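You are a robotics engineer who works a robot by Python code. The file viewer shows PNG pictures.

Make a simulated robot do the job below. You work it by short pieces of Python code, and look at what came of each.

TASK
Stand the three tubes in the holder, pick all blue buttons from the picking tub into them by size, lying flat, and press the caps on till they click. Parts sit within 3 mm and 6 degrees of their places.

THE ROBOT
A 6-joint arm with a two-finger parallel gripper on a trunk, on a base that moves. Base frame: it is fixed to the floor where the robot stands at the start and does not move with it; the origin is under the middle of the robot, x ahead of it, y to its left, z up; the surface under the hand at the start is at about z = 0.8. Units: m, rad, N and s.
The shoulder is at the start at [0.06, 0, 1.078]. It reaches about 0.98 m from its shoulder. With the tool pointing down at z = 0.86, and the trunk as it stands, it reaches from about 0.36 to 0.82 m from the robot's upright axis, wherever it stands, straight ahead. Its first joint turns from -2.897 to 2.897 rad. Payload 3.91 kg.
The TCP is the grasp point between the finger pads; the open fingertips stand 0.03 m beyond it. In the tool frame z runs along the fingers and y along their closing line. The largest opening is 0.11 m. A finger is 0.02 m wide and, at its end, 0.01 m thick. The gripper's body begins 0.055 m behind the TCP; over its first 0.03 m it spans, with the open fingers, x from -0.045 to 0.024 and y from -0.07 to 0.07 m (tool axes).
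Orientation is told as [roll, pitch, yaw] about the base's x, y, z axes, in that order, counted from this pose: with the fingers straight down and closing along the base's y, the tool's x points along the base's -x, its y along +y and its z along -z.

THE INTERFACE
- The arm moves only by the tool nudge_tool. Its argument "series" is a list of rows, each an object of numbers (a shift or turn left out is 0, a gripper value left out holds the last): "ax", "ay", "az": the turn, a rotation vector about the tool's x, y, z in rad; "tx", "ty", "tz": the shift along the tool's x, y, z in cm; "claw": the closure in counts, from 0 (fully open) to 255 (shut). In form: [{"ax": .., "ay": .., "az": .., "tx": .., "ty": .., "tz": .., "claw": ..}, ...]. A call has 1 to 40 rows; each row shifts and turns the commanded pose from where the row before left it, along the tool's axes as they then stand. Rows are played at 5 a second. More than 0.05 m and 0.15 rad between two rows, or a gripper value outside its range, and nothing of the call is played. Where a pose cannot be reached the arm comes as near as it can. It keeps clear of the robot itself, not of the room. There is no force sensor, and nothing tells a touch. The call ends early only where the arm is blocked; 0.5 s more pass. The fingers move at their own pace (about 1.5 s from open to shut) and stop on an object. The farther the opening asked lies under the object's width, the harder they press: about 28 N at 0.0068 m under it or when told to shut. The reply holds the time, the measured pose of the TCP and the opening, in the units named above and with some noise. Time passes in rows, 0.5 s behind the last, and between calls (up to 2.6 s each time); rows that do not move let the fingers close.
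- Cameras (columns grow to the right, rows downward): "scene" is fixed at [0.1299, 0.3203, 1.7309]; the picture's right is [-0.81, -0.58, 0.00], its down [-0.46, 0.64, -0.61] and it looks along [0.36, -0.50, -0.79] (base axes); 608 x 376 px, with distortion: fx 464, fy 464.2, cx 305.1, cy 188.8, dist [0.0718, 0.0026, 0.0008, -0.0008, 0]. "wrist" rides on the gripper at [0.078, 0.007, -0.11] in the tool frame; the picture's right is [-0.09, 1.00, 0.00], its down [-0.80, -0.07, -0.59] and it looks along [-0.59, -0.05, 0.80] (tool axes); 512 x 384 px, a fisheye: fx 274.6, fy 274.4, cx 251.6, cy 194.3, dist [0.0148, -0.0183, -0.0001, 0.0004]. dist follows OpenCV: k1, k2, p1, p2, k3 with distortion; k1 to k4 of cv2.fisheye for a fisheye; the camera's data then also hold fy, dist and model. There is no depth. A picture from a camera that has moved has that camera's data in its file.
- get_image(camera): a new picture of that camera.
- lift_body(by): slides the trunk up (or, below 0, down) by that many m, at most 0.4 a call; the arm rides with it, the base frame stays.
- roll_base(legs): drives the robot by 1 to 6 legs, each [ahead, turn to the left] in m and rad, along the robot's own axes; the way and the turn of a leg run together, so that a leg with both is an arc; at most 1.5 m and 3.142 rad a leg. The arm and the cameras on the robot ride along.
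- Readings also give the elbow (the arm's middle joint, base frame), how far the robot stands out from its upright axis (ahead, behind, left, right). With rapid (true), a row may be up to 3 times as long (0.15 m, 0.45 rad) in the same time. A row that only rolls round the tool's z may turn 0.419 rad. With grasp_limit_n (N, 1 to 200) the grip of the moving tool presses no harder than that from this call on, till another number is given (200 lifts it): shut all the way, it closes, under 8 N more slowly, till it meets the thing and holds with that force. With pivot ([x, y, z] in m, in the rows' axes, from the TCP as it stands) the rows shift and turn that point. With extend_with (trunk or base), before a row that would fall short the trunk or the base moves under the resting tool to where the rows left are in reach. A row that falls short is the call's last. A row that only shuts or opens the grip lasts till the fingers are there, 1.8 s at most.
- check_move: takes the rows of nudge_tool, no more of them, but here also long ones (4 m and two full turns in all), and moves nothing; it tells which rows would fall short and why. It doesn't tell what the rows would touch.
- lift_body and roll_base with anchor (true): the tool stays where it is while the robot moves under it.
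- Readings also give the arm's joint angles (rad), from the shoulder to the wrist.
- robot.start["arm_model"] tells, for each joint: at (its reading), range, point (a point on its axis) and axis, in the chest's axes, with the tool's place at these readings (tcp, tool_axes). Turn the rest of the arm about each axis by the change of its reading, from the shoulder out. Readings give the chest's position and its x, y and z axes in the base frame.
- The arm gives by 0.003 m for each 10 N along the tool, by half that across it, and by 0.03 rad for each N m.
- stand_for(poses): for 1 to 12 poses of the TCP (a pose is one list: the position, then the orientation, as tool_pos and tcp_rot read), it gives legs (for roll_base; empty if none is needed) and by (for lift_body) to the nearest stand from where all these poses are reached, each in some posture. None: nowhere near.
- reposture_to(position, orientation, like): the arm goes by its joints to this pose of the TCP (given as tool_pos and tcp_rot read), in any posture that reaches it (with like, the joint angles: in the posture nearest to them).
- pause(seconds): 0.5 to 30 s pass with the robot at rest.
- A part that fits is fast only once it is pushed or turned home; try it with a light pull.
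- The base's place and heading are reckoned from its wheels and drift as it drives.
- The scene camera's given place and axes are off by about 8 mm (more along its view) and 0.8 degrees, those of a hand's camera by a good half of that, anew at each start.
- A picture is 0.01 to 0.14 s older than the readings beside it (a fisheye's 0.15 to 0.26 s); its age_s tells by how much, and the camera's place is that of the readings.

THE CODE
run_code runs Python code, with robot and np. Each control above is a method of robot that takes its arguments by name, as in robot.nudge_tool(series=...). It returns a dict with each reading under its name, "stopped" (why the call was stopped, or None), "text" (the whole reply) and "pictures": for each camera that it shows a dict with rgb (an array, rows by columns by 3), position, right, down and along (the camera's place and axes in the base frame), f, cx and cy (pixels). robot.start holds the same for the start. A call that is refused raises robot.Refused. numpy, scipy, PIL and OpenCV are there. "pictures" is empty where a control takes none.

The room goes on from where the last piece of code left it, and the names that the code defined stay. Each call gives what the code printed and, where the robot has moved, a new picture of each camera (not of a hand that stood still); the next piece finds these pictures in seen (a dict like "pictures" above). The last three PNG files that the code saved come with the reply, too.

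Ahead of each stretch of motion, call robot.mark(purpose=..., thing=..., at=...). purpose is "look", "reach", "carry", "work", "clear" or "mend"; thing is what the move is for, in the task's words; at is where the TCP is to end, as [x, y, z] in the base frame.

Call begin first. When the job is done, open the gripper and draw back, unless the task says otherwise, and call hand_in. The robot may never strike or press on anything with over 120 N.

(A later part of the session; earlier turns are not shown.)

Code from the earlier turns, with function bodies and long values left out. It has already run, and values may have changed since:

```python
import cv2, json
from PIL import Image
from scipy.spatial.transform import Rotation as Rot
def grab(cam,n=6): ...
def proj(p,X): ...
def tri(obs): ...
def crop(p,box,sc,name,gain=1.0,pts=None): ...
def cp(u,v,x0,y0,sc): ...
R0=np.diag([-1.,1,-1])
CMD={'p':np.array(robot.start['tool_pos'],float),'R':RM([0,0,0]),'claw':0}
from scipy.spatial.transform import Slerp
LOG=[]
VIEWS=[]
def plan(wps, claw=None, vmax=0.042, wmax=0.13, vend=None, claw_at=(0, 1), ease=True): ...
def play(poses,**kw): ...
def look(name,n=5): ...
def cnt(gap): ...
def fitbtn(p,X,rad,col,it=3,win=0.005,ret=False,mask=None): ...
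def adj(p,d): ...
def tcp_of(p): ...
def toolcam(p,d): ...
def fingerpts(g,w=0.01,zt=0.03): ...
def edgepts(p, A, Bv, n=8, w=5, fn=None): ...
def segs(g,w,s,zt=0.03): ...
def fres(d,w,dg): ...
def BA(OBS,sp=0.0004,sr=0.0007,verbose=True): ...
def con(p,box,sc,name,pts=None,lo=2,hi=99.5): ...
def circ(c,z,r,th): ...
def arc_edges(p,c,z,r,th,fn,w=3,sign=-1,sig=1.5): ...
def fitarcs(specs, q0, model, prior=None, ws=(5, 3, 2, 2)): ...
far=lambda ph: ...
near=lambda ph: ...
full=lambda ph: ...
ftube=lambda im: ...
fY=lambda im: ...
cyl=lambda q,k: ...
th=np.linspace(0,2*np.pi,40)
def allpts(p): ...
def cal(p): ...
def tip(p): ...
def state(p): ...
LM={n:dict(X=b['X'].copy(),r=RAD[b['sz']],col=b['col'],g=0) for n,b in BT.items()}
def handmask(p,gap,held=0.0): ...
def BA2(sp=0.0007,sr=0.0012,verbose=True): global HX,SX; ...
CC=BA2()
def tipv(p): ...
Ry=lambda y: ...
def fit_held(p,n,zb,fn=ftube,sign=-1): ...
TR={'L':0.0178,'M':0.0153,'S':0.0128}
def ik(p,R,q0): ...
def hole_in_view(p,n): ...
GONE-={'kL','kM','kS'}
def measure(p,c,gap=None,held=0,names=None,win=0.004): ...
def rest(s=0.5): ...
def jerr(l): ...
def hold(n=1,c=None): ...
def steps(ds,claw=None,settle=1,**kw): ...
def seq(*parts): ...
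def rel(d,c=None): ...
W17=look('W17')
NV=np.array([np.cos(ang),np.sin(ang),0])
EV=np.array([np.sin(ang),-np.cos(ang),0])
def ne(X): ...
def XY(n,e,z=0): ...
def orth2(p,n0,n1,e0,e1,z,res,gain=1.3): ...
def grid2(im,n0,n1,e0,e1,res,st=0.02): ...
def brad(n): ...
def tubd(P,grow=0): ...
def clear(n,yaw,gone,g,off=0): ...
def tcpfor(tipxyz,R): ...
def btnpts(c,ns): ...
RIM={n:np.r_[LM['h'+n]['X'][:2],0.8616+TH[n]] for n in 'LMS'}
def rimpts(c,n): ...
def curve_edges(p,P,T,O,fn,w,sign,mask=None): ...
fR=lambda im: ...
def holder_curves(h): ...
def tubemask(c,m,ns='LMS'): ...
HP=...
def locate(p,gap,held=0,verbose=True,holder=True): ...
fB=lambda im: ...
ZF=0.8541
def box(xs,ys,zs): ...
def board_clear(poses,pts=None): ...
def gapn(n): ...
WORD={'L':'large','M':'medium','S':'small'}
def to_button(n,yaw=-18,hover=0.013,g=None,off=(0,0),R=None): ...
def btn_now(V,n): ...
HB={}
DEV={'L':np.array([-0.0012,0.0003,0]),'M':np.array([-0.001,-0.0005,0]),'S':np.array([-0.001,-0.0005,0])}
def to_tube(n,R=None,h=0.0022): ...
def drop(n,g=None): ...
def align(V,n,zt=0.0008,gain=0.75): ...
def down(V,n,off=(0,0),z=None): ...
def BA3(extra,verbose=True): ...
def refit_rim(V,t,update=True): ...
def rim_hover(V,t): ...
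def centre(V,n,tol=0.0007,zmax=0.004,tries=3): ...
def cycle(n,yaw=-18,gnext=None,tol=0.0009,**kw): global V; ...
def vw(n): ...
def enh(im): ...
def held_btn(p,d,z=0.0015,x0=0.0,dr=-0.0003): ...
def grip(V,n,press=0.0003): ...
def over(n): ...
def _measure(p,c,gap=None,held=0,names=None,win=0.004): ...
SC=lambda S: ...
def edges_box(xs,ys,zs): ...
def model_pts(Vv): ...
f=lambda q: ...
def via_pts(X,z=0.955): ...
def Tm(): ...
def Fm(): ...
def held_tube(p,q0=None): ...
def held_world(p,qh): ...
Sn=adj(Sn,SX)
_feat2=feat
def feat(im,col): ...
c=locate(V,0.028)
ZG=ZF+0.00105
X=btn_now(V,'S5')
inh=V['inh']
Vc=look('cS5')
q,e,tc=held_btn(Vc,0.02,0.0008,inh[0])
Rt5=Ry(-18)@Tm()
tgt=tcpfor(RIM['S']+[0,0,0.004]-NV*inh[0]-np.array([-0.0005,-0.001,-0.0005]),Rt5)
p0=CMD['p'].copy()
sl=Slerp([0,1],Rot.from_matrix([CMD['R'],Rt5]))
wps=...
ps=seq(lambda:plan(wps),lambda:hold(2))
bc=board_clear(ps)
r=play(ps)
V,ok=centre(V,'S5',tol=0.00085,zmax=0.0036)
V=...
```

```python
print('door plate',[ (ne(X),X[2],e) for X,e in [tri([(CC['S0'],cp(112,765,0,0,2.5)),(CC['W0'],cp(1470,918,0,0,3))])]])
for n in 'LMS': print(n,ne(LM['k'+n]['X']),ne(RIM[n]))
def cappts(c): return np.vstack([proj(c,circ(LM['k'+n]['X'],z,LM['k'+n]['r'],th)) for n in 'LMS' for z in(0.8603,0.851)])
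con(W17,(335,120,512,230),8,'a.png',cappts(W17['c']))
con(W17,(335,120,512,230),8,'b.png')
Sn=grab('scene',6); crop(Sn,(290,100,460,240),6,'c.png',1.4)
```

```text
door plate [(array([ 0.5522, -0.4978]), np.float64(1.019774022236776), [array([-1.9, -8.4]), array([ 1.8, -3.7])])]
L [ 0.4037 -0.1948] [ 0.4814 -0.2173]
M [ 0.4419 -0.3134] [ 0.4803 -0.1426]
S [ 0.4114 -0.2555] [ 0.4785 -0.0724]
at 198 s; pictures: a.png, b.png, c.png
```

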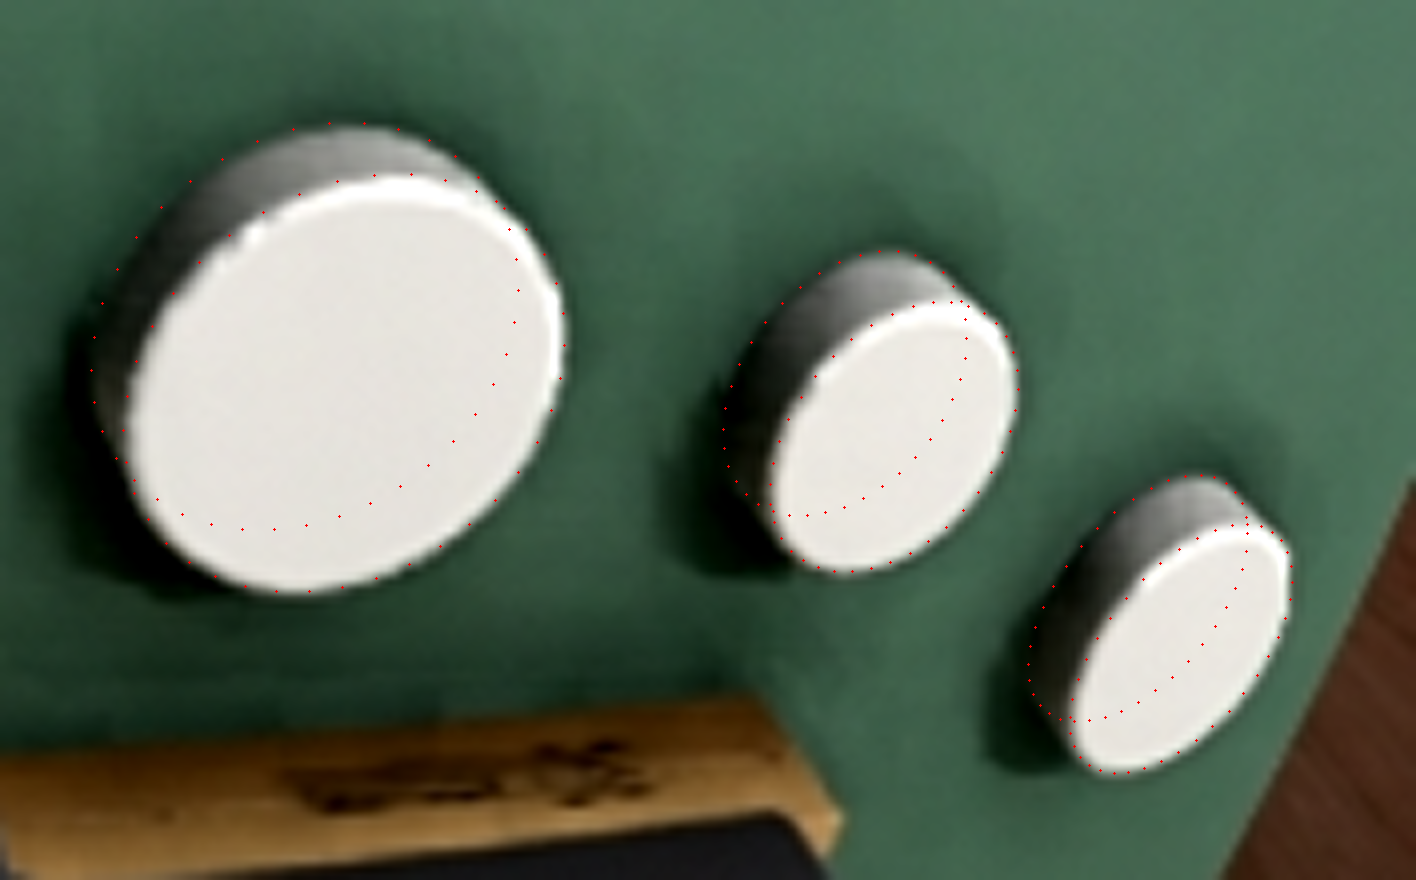

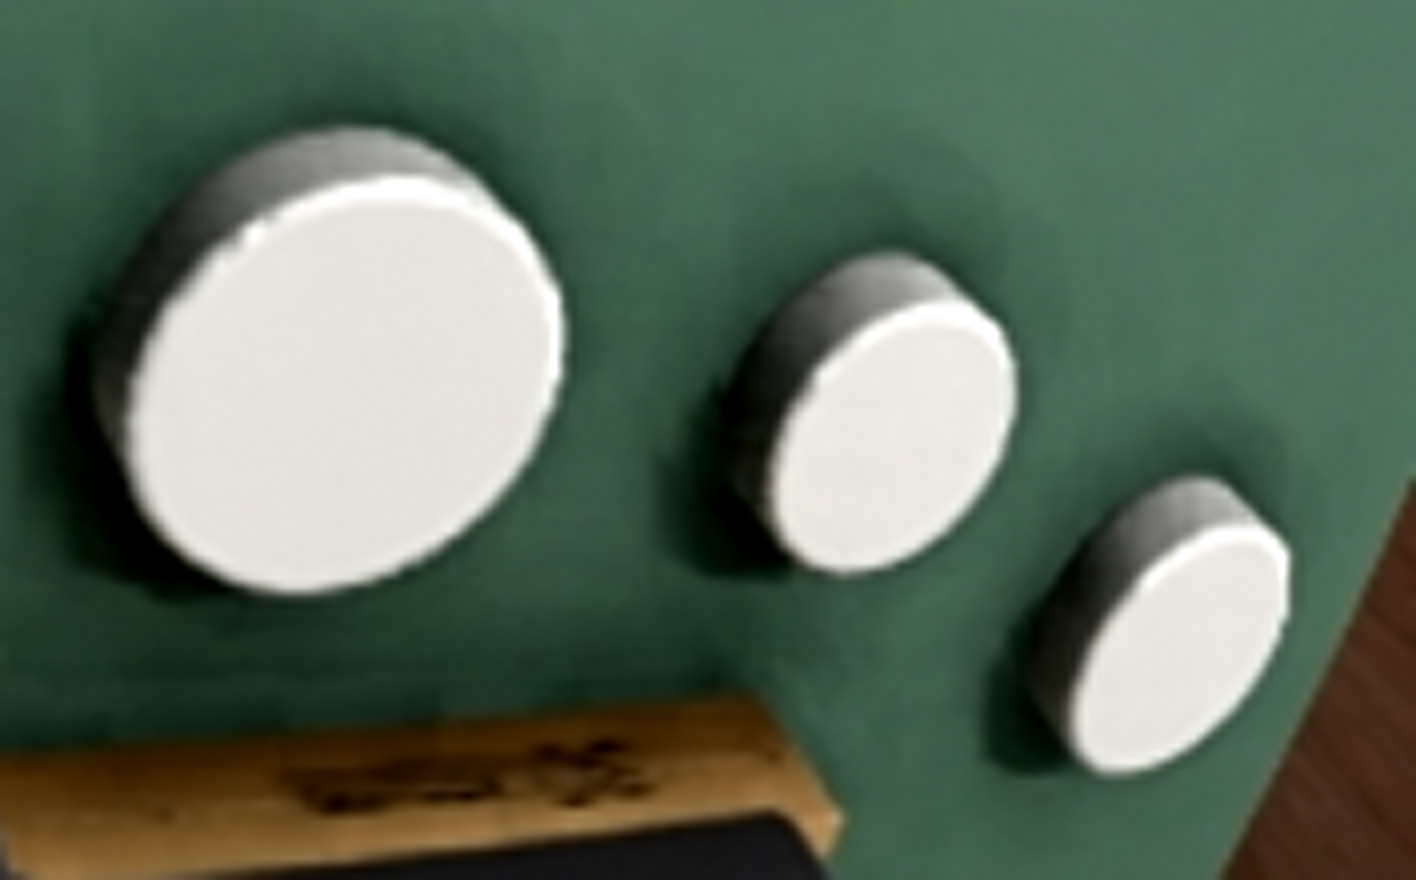

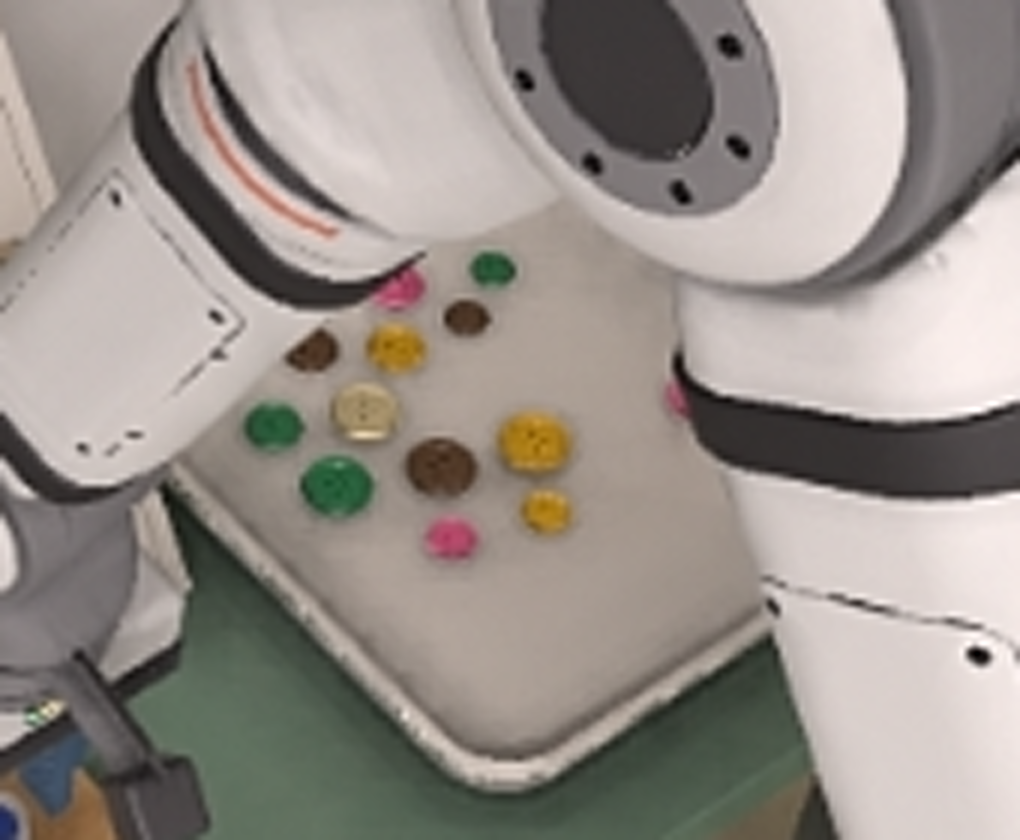

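```python
TILT=0.0; HB.clear()
def cap_now(V,t):
    l=LM['k'+t]; m=handmask(V,V['read']['finger_gap'])
    q,e,E=fitarcs([(V['c'],'t',lambda ph:ph+np.linspace(-1.2,1.2,30),fY,-1)],l['X'][:2],lambda q,k:(q[:2],0.8603,l['r']),ws=(4,2,2))
    X=np.r_[q,0.8603]; V['inh']=R0@V['Rt'].T@(X-V['tip']); print('cap',t,'moved',np.round((q-l['X'][:2])*1e3,2),'e %.2f'%e,'in hand',np.round(V['inh']*1e3,2)); return X
def to_cap(t,vias,claw):
    X=LM['k'+t]['X']; R=Ry(-18); hv=np.array([X[0]+0.0005,X[1]+0.001,0.866+0.03])
    robot.mark(purpose='reach',thing=WORD[t]+' cap',at=[X[0],X[1],0.8835])
    p0=CMD['p'].copy()
    wps=[(p0+[0,0,0.022],CMD['R'])]+[(v,R) for v in vias]+[(hv+[0.001,0,0.026],R),(hv,R)]
    ps=seq(lambda:plan(wps,claw=cnt(claw),claw_at=(0.1,1),vmax=0.038),lambda:hold(2)); bc=board_clear(ps); print(bc); assert min(bc)>0.005
    r=play(ps); V=look('hk'+t); locate(V,r['finger_gap']); cap_now(V,t); return V
V=to_cap('L',[XY(0.435,-0.14,0.948)],0.05)
crop(V,(0,0,512,240),3,'a.png',1.3,pts=np.vstack([cappts(V['c']),proj(V['c'],holder_curves(HP)[0])]))
```

```text
(np.float64(0.06282688525673642), np.float64(0.21238369095484044))
t=200.0 n=9 pos [0.4432 0.0615 0.8961] err mm [-1.4  0.   0.1] rot [0.001, -0.001, -0.316] gap 0.0501 chest z 1.0783  
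hkL tip [0.4432 0.0605 0.8666] rpy [-0.0028 -0.0006 -0.3182] n 0 140 med 0.44 | tip-cmd [-1.5 -0.9  0.6] tip-cam [-0.6  1.7  0.5] tip-fk [-0.6 -1.2 -0.6]
cap L moved [-0.11  0.15] e 0.11 in hand [ 0.78  0.38 -6.28]
at 200 s; pictures: scene, wrist, a.png
```

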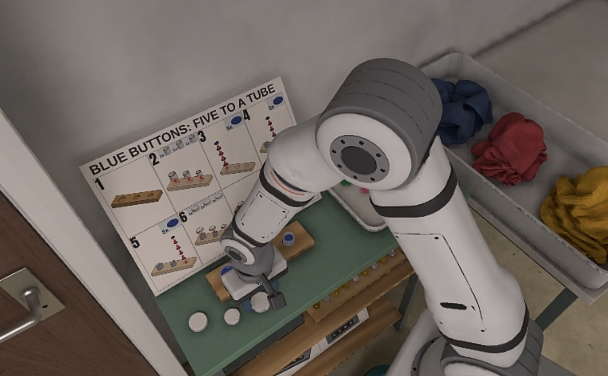

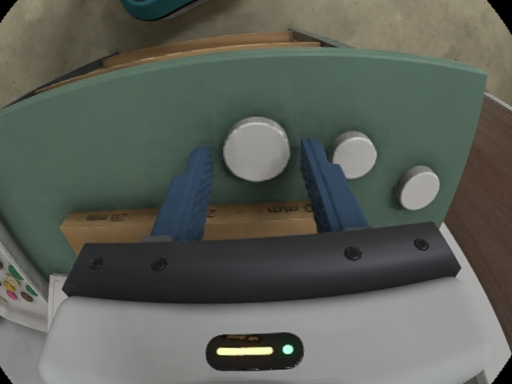

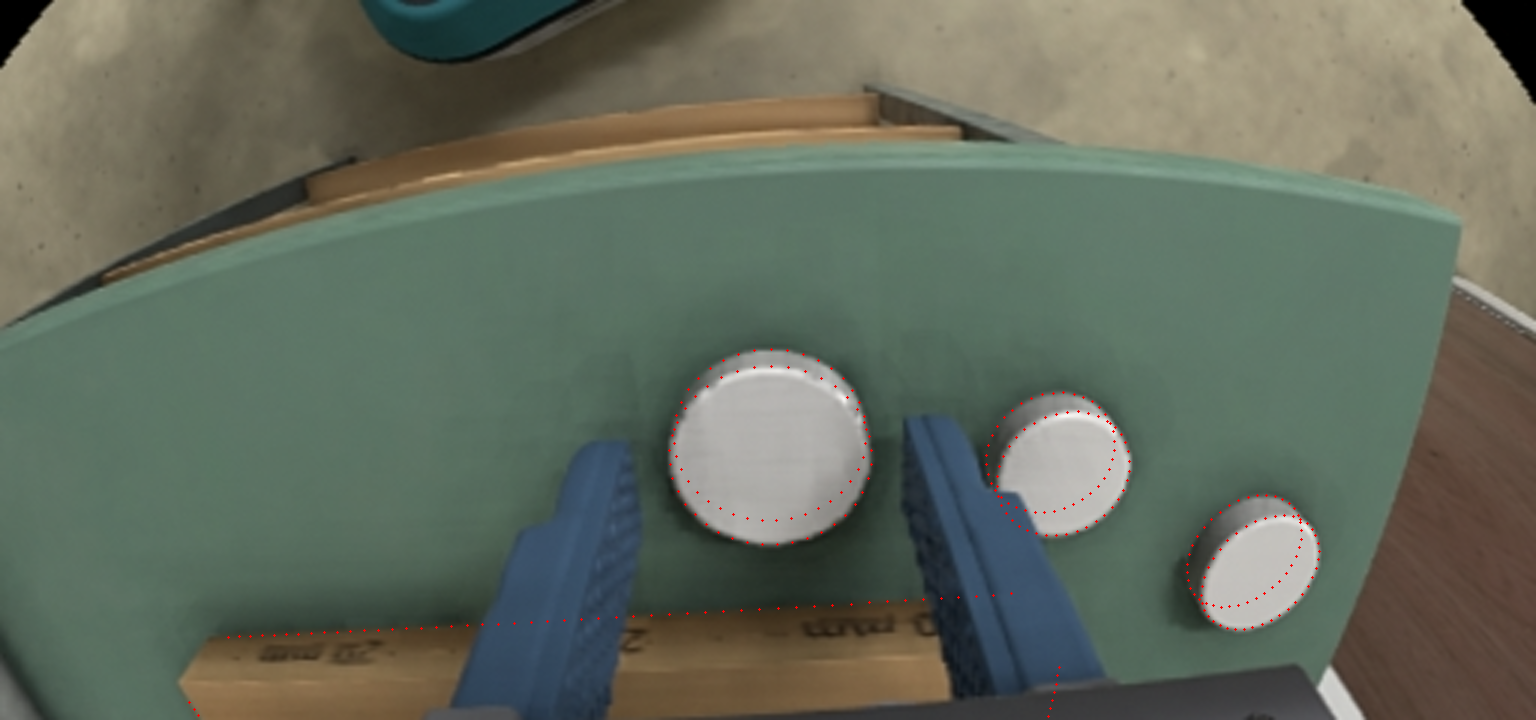

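```python
for nm in ['rM5','rS2','rS3','rS1','rS5']:
    p=vw(nm)
    for t in 'LM':
        q,e,E=fitarcs([(p['c'],'t',lambda ph:ph+np.linspace(-1.05,1.05,30),fB,-1)],RIM[t][:2],lambda q,k:(q[:2],RIM[t][2],TR[t]),ws=(3,2,2)); print(nm,t,np.round((q-LM['h'+t]['X'][:2])*1e3,2),end='; ')
print({t:np.round((RIM[t]-LM['h'+t]['X'])[:2]*1e3,2) for t in 'LMS'})
def held_cap(p,t,zt,x0=0):
    tc=held_tube(p); r_=LM['k'+t]['r']
    sp=[(tc,'t',lambda ph:ph+np.linspace(-0.9,0.9,30),fB,-1)]
    q,e,E=fitarcs(sp,[x0,0],lambda q,k:(q[:2],zt,r_),prior=lambda q:[q[1]/0.0002],ws=(4,2,2)); return q,e,tc
def grip_cap(V,t):
    X=cap_now(V,t); e=(X-V['tip'])*0.75; dz=0.8535-V['tip'][2]
    ps=[(CMD['p']+[e[0],e[1],dz*f],CMD['R'],None) for f in(0.5,0.85,1)]
    r=play(ps+[ps[-1]]+[(ps[-1][0],CMD['R'],255)],grasp_limit_n=28)
    GONE.add('k'+t); V=look('ck'+t); locate(V,r['finger_gap'],0.004)
    assert abs(r['finger_gap']-2*LM['k'+t]['r']+0.001)<0.0025
    zt=0.8603-V['tip'][2]; q,e,tc=held_cap(V,t,zt); print('held',q*1e3,e,'top above tips %.1f'%(zt*1e3)); HB.update(q=q,zt=zt,t=t)
    con(V,(195,100,315,205),7,'c.png',np.vstack([proj(tc,circ(q,z,LM['k'+t]['r'],th)) for z in(zt,zt-0.0093)])); return V
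def cap_over(t):
    V=look('tk'+t); c=locate(V,LOG[-1]['finger_gap'],0.004); q,e,tc=held_cap(V,t,HB['zt'],HB['q'][0])
    C=held_world(V,np.r_[HB['q'][0],HB['q'][1]*0.5,HB['zt']-0.0093]); V['off']=C-RIM[t]
    print('held',np.round(q*1e3,2),round(e,2),'cap bottom - rim mm',np.round(V['off']*1e3,2))
    con(V,(195,90,315,205),8,'a.png',np.vstack([proj(c,circ(RIM[t],z,TR[t],th)) for z in(RIM[t][2],0.8699)]+[proj(tc,circ(HB['q'],HB['zt'],LM['k'+t]['r'],th))])); return V
def cap_to_tube(t,vias,h=0.004):
    R=Ry(-18); off=R@R0@np.r_[HB['q'][0],0,HB['zt']-0.0093]
    tgt=tcpfor(RIM[t]+[0,0,h]-off-DEV[t],R)
    robot.mark(purpose='carry',thing=WORD[t]+' cap',at=(tgt-[0,0,h]).tolist())
    p0=CMD['p'].copy(); up=p0+[0,0,0.045]
    wps=[(up,R)]+[(v,R) for v in vias]+[(tgt+[0,0,0.014]+(p0-tgt)*[0.06,0.06,0],R),(tgt,R)]
    ps=seq(lambda:plan(wps,vmax=0.036),lambda:hold(2)); bc=board_clear(ps); assert min(bc)>0.005
    play(ps); return cap_over(t)
V=grip_cap(V,'L'); V=cap_to_tube('L',[XY(0.44,-0.205,0.948)])
```

```text
rM5 L [ 0.2  -0.24]; rM5 M [-0.29  0.21]; rS2 L [0.15 0.11]; rS2 M [-0.27  0.52]; rS3 L [ 0.22 -0.02]; rS3 M [-0.22  0.65]; rS1 L [0.15 0.09]; rS1 M [-0.32  0.45]; rS5 L [0.28 0.21]; rS5 M [-0.03 -0.72]; {'L': array([-0.19, -0.07]), 'M': array([-0.27,  0.21]), 'S': array([-1.17,  0.22])}
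cap L moved [-0.11  0.15] e 0.11 in hand [ 0.78  0.38 -6.28]
t=201.7 n=5 pos [0.4458 0.0616 0.8819] err mm [ 0.5  0.  -1. ] rot [0.001, -0.001, -0.316] gap 0.0388 chest z 1.0783  
ckL tip [0.4456 0.0604 0.8522] rpy [-0.0012 -0.0015 -0.3185] n 0 96 med 0.31 | tip-cmd [ 0.4 -1.2 -0.7] tip-cam [-1.7 -0.3  1.6] tip-fk [-0.7 -1.  -0.4]
held [-1.4916  0.0957] 0.16538635623130576 top above tips 8.1
t=203.3 n=7 pos [0.5324 0.0573 0.928 ] err mm [ 4.5 -0.6 -0. ] rot [0.001, -0.001, -0.316] gap 0.0387 chest z 1.0783  
tkL tip [0.5313 0.0569 0.8983] rpy [-0.0021 -0.0017 -0.3168] n 0 173 med 0.29 | tip-cmd [ 3.4 -1.1  0.3] tip-cam [-1.4  0.1  1.3] tip-fk [-1.  -1.3 -0.7]
held [-1.79 -0.02] 0.25 cap bottom - rim mm [ 4.94 -0.52  4.25]
at 203 s; pictures: scene, wrist, c.png, a.png
```

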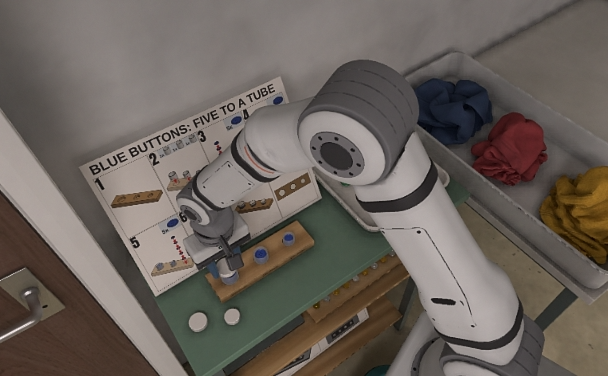

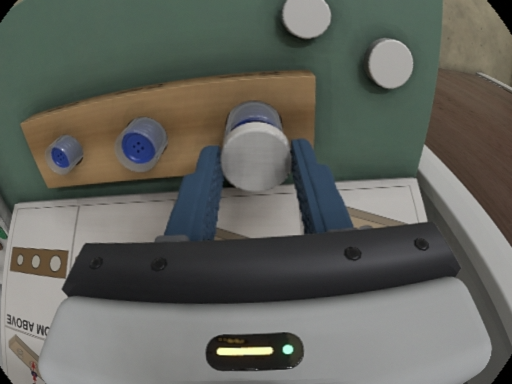

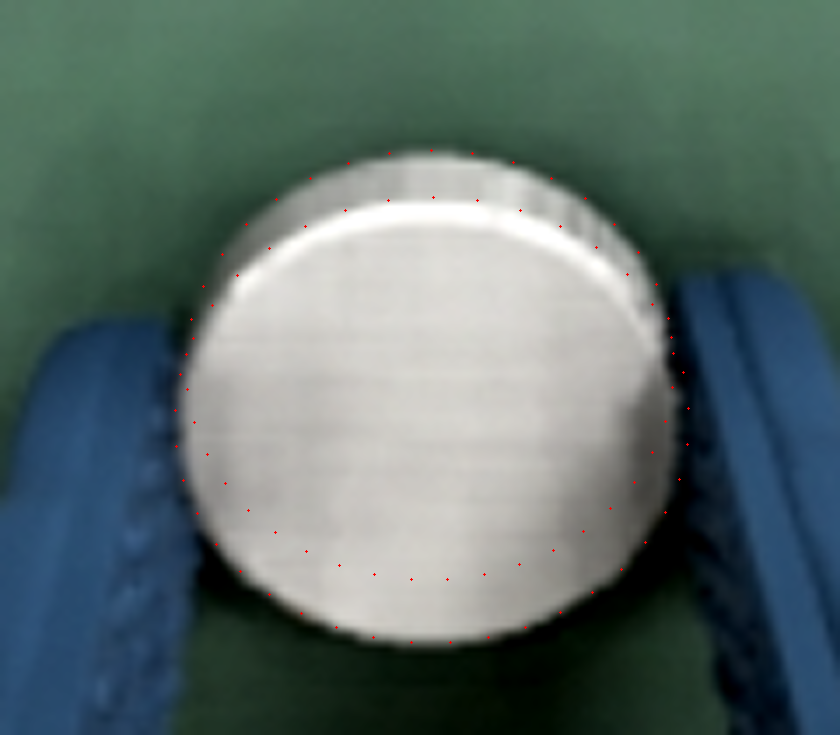

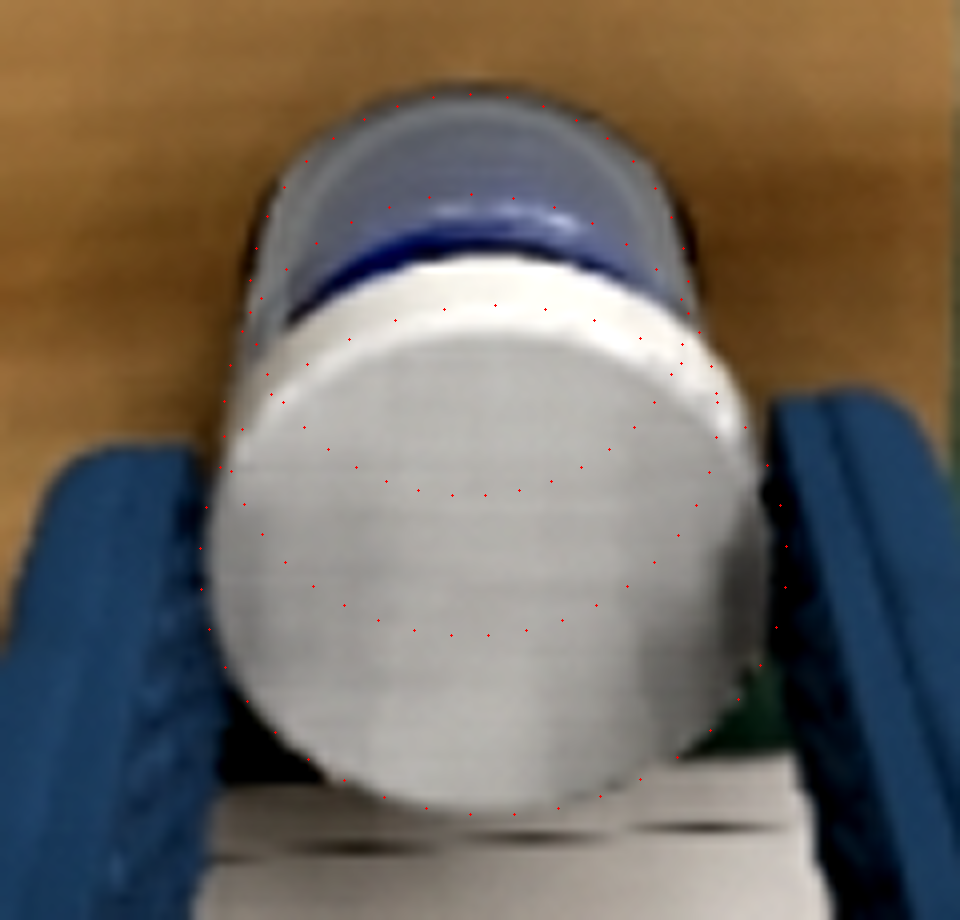

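```python
rq,re=rim_hover(V,'L'); print(np.round((rq-LM['hL']['X'][:2])*1e3,2),re)
RIM['L'][:2]=LM['hL']['X'][:2]+[0.0002,-0.0001]
r=steps([[-0.0028,0.0004,-0.001],[-0.0028,0.0004,-0.002]],settle=2); V=cap_over('L')
```

```text
[0.35 0.14] 0.26214534722281885
t=204.1 n=4 pos [0.5268 0.0583 0.9247] err mm [ 1.7 -0.  -1.3] rot [0.001, -0.001, -0.316] gap 0.0387 chest z 1.0783  
tkL tip [0.527  0.0567 0.8964] rpy [-0.0015 -0.0012 -0.3165] n 0 176 med 0.32 | tip-cmd [ 1.9 -1.7  0.4] tip-cam [-0.6 -0.8  0.1] tip-fk [-0.2 -0.9 -0. ]
held [-1.53  0.01] 0.21 cap bottom - rim mm [ 0.2  -0.69  2.36]
at 204 s; pictures: scene, wrist, a.png
```

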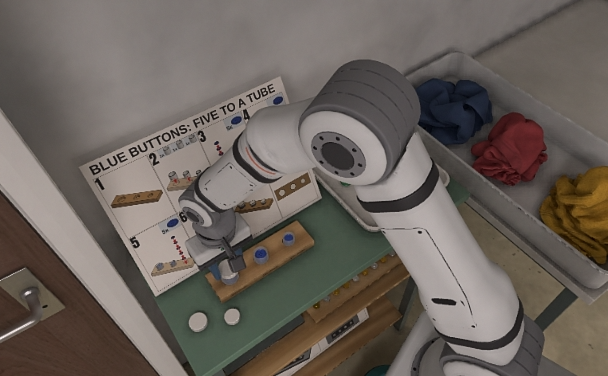

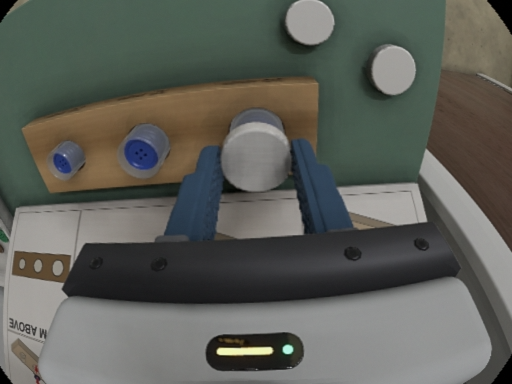

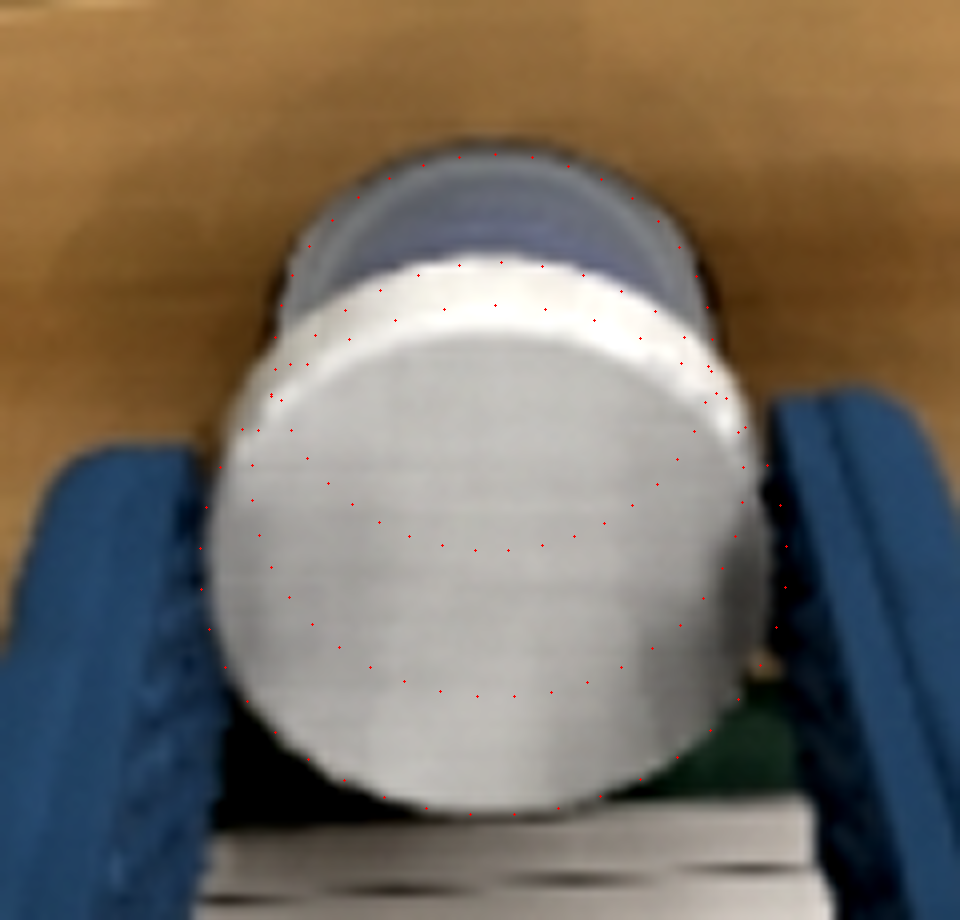

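```python
robot.mark(purpose='work',thing='large cap',at=(CMD['p']+[0,0,-0.01]).tolist())
r=steps([[0.0003,0.0005,-0.0012],[0.0003,0.0005,-0.0032],[0.0003,0.0005,-0.0055]],settle=2); V=cap_over('L')
```

```text
t=205.2 n=5 pos [0.524  0.0581 0.9191] err mm [-1.4 -0.7 -1.4] rot [0.001, -0.001, -0.316] gap 0.0387 chest z 1.0783  
tkL tip [0.5254 0.0572 0.8911] rpy [-0.0016 -0.0028 -0.3166] n 0 173 med 0.30 | tip-cmd [-0.  -1.7  0.6] tip-cam [-1.  -1.5  2.1] tip-fk [-0.6 -2.2  0.6]
held [-1.42 -0.03] 0.09 cap bottom - rim mm [-1.39 -0.18 -2.89]
at 205 s; pictures: scene, wrist, a.png
```

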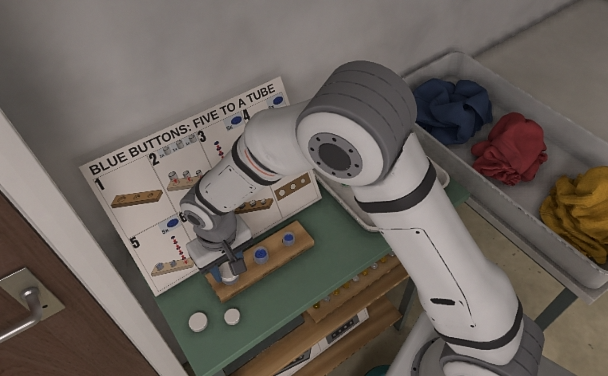

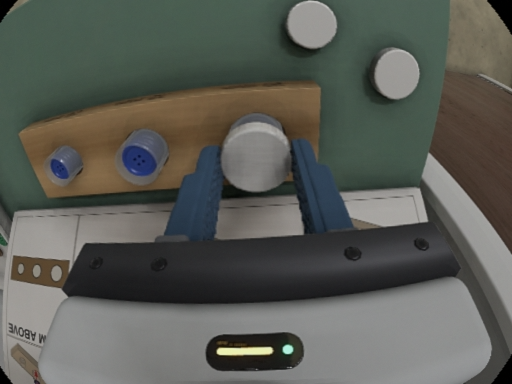

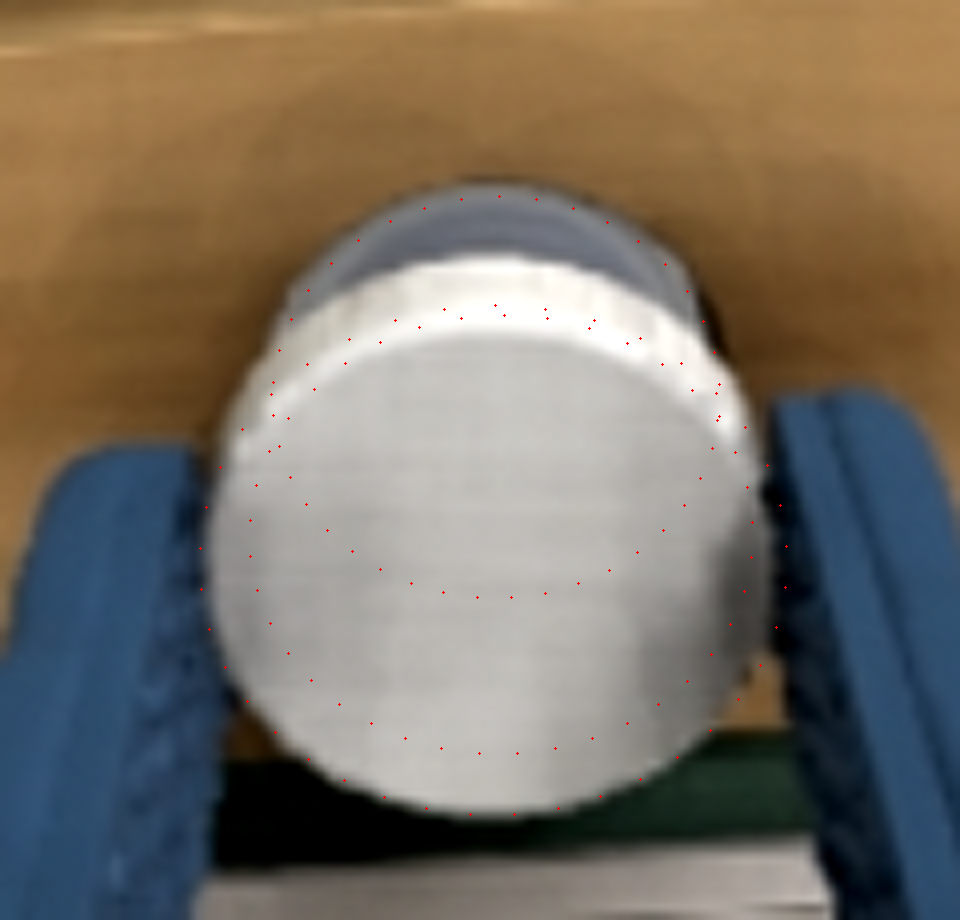

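```python
r=steps([[0.0014,0.0001,-0.001],[0.0014,0.0001,-0.004],[0.0014,0.0001,-0.007],[0.0014,0.0001,-0.010]],settle=2); V=cap_over('L')
```

```text
t=206.5 n=6 pos [0.5264 0.0591 0.9149] err mm [-0.4  0.2  4.4] rot [0.003, -0.004, -0.316] gap 0.0387 chest z 1.078  
tkL tip [0.5262 0.0585 0.8865] rpy [ 0.0007 -0.0037 -0.3165] n 0 168 med 0.32 | tip-cmd [-0.6 -0.4  6. ] tip-cam [-1.4 -0.4 -0.4] tip-fk [-0.3 -0.9  1. ]
held [-1.42  0.01] 0.16 cap bottom - rim mm [-0.56  1.18 -7.49]
at 207 s; pictures: scene, wrist, a.png
```

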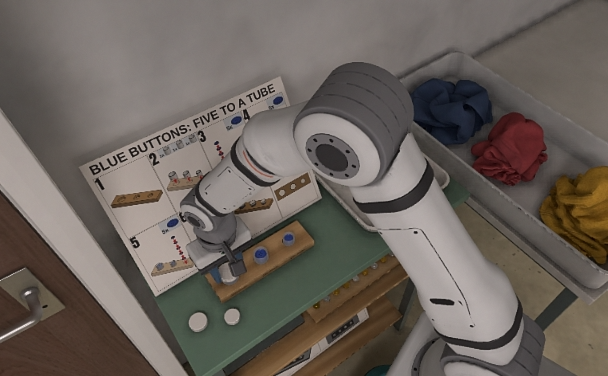

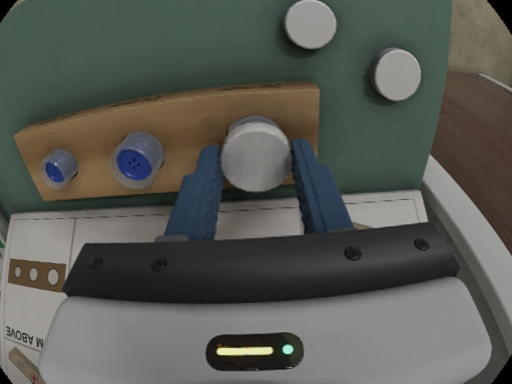

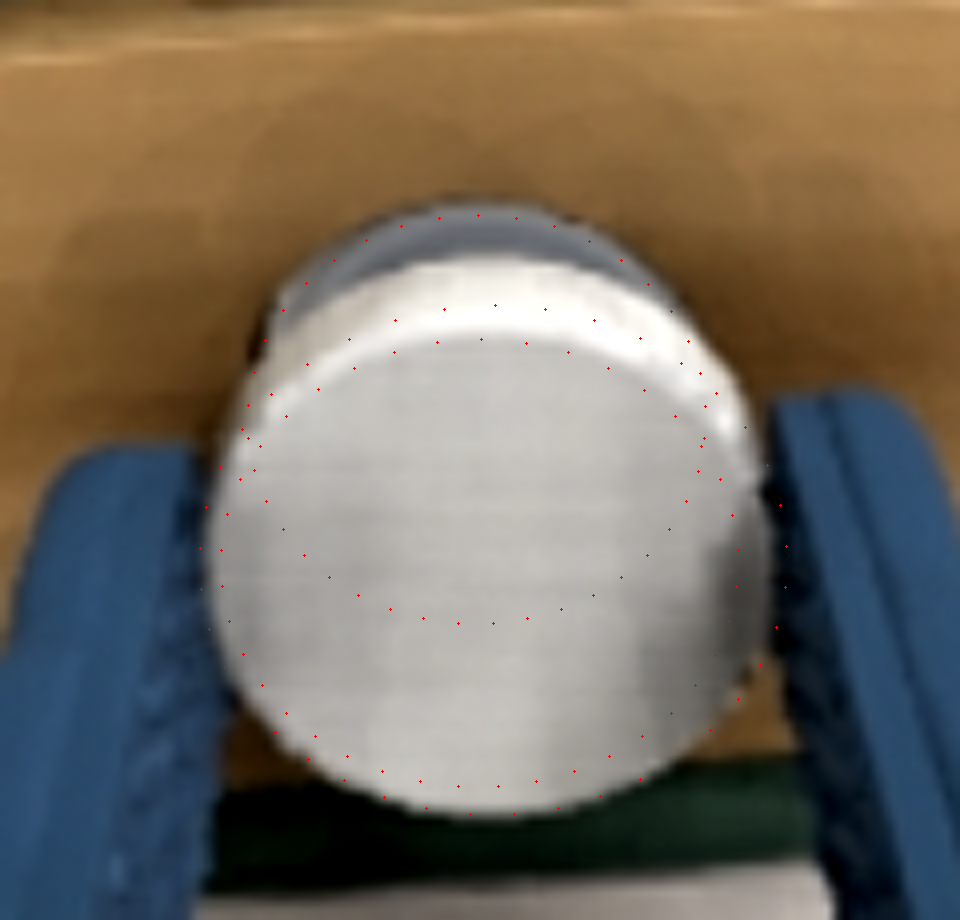

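```python
r=steps([[0.0003,-0.0005,-0.0025],[0.0003,-0.0005,-0.005]],settle=2); V=cap_over('L')
```

```text
t=207.4 n=4 pos [0.5269 0.0591 0.9145] err mm [-0.2  0.7  9. ] rot [0.002, -0.006, -0.316] gap 0.0388 chest z 1.0772  
tkL tip [0.5267 0.0585 0.8862] rpy [ 0.0001 -0.0057 -0.3166] n 0 168 med 0.32 | tip-cmd [-0.4  0.1 10.6] tip-cam [-1.4 -0.5 -0.4] tip-fk [ 0.3 -0.4  2.2]
held [-1.43  0.02] 0.15 cap bottom - rim mm [-0.1   1.16 -7.86]
at 207 s; pictures: scene, wrist, a.png
```

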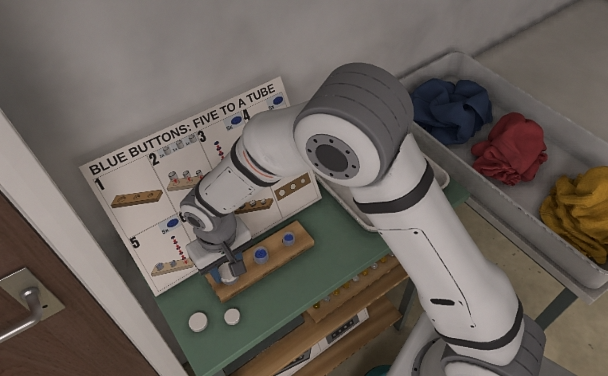

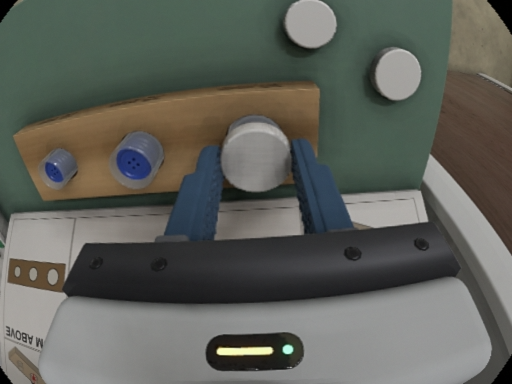

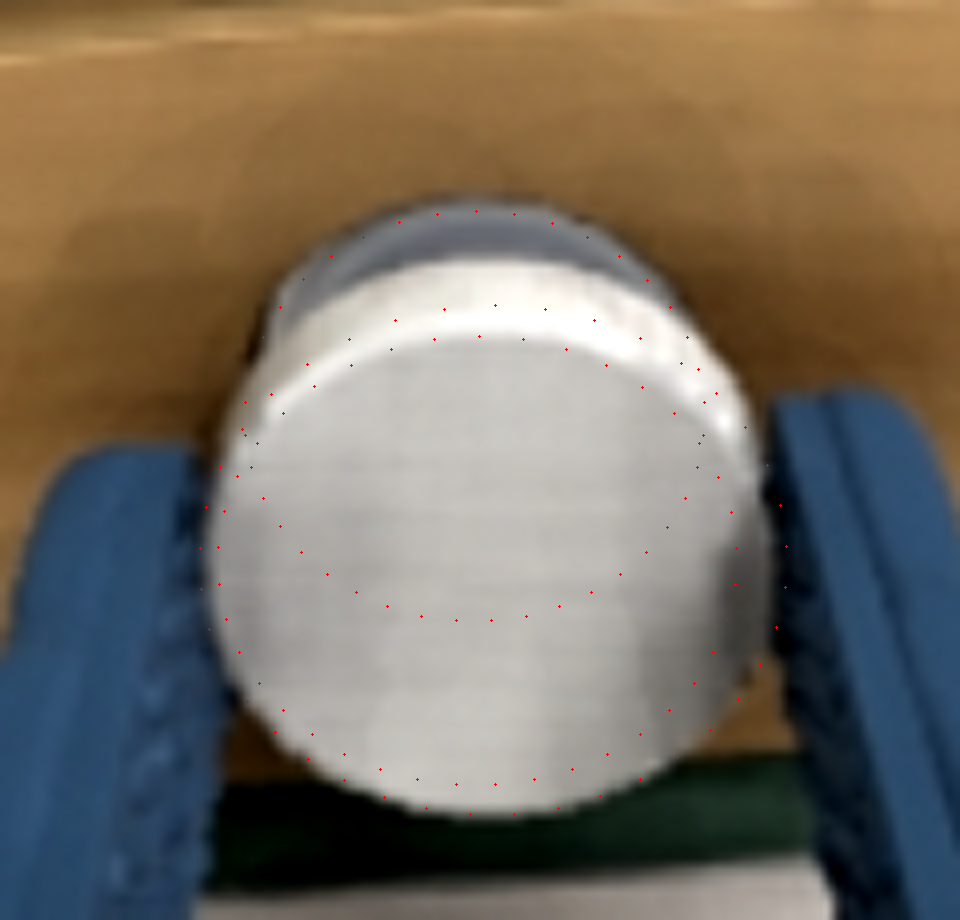

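```python
Vseat=V; Vhalf=[p for p in VIEWS if p['name']=='tkL'][2]
r=steps([[0,-0.0005,0.006],[0,-0.0007,0.011],[0,-0.0007,0.0152]],settle=2); V=cap_over('L')
def strip(Vs,name,box=(215,95,297,140),sc=12):
    x0,y0,x1,y1=box; Image.fromarray(np.vstack([cv2.resize(np.clip(p['rgb'][y0:y1,x0:x1]*1.7,0,255).astype(np.uint8),None,fx=sc,fy=sc,interpolation=cv2.INTER_CUBIC) for p in Vs])).save(name)
strip([Vhalf,Vseat,V],'b.png',(215,103,297,135))
Sp=grab('scene',6); crop(Sp,(205,235,265,300),14,'c.png',1.5)
```

```text
t=208.5 n=5 pos [0.5281 0.0593 0.9194] err mm [ 1.   1.6 -1.3] rot [-0.001, 0.001, -0.315] gap 0.0388 chest z 1.0775  
tkL tip [0.5259 0.0578 0.8906] rpy [-0.0017 -0.0006 -0.3167] n 0 175 med 0.26 | tip-cmd [-1.2  0.  -0.1] tip-cam [-1.2 -1.3  0.5] tip-fk [-0.4 -1.   0.4]
held [-1.42 -0.02] 0.16 cap bottom - rim mm [-0.89  0.41 -3.43]
at 209 s; pictures: scene, wrist, a.png, b.png, c.png
```

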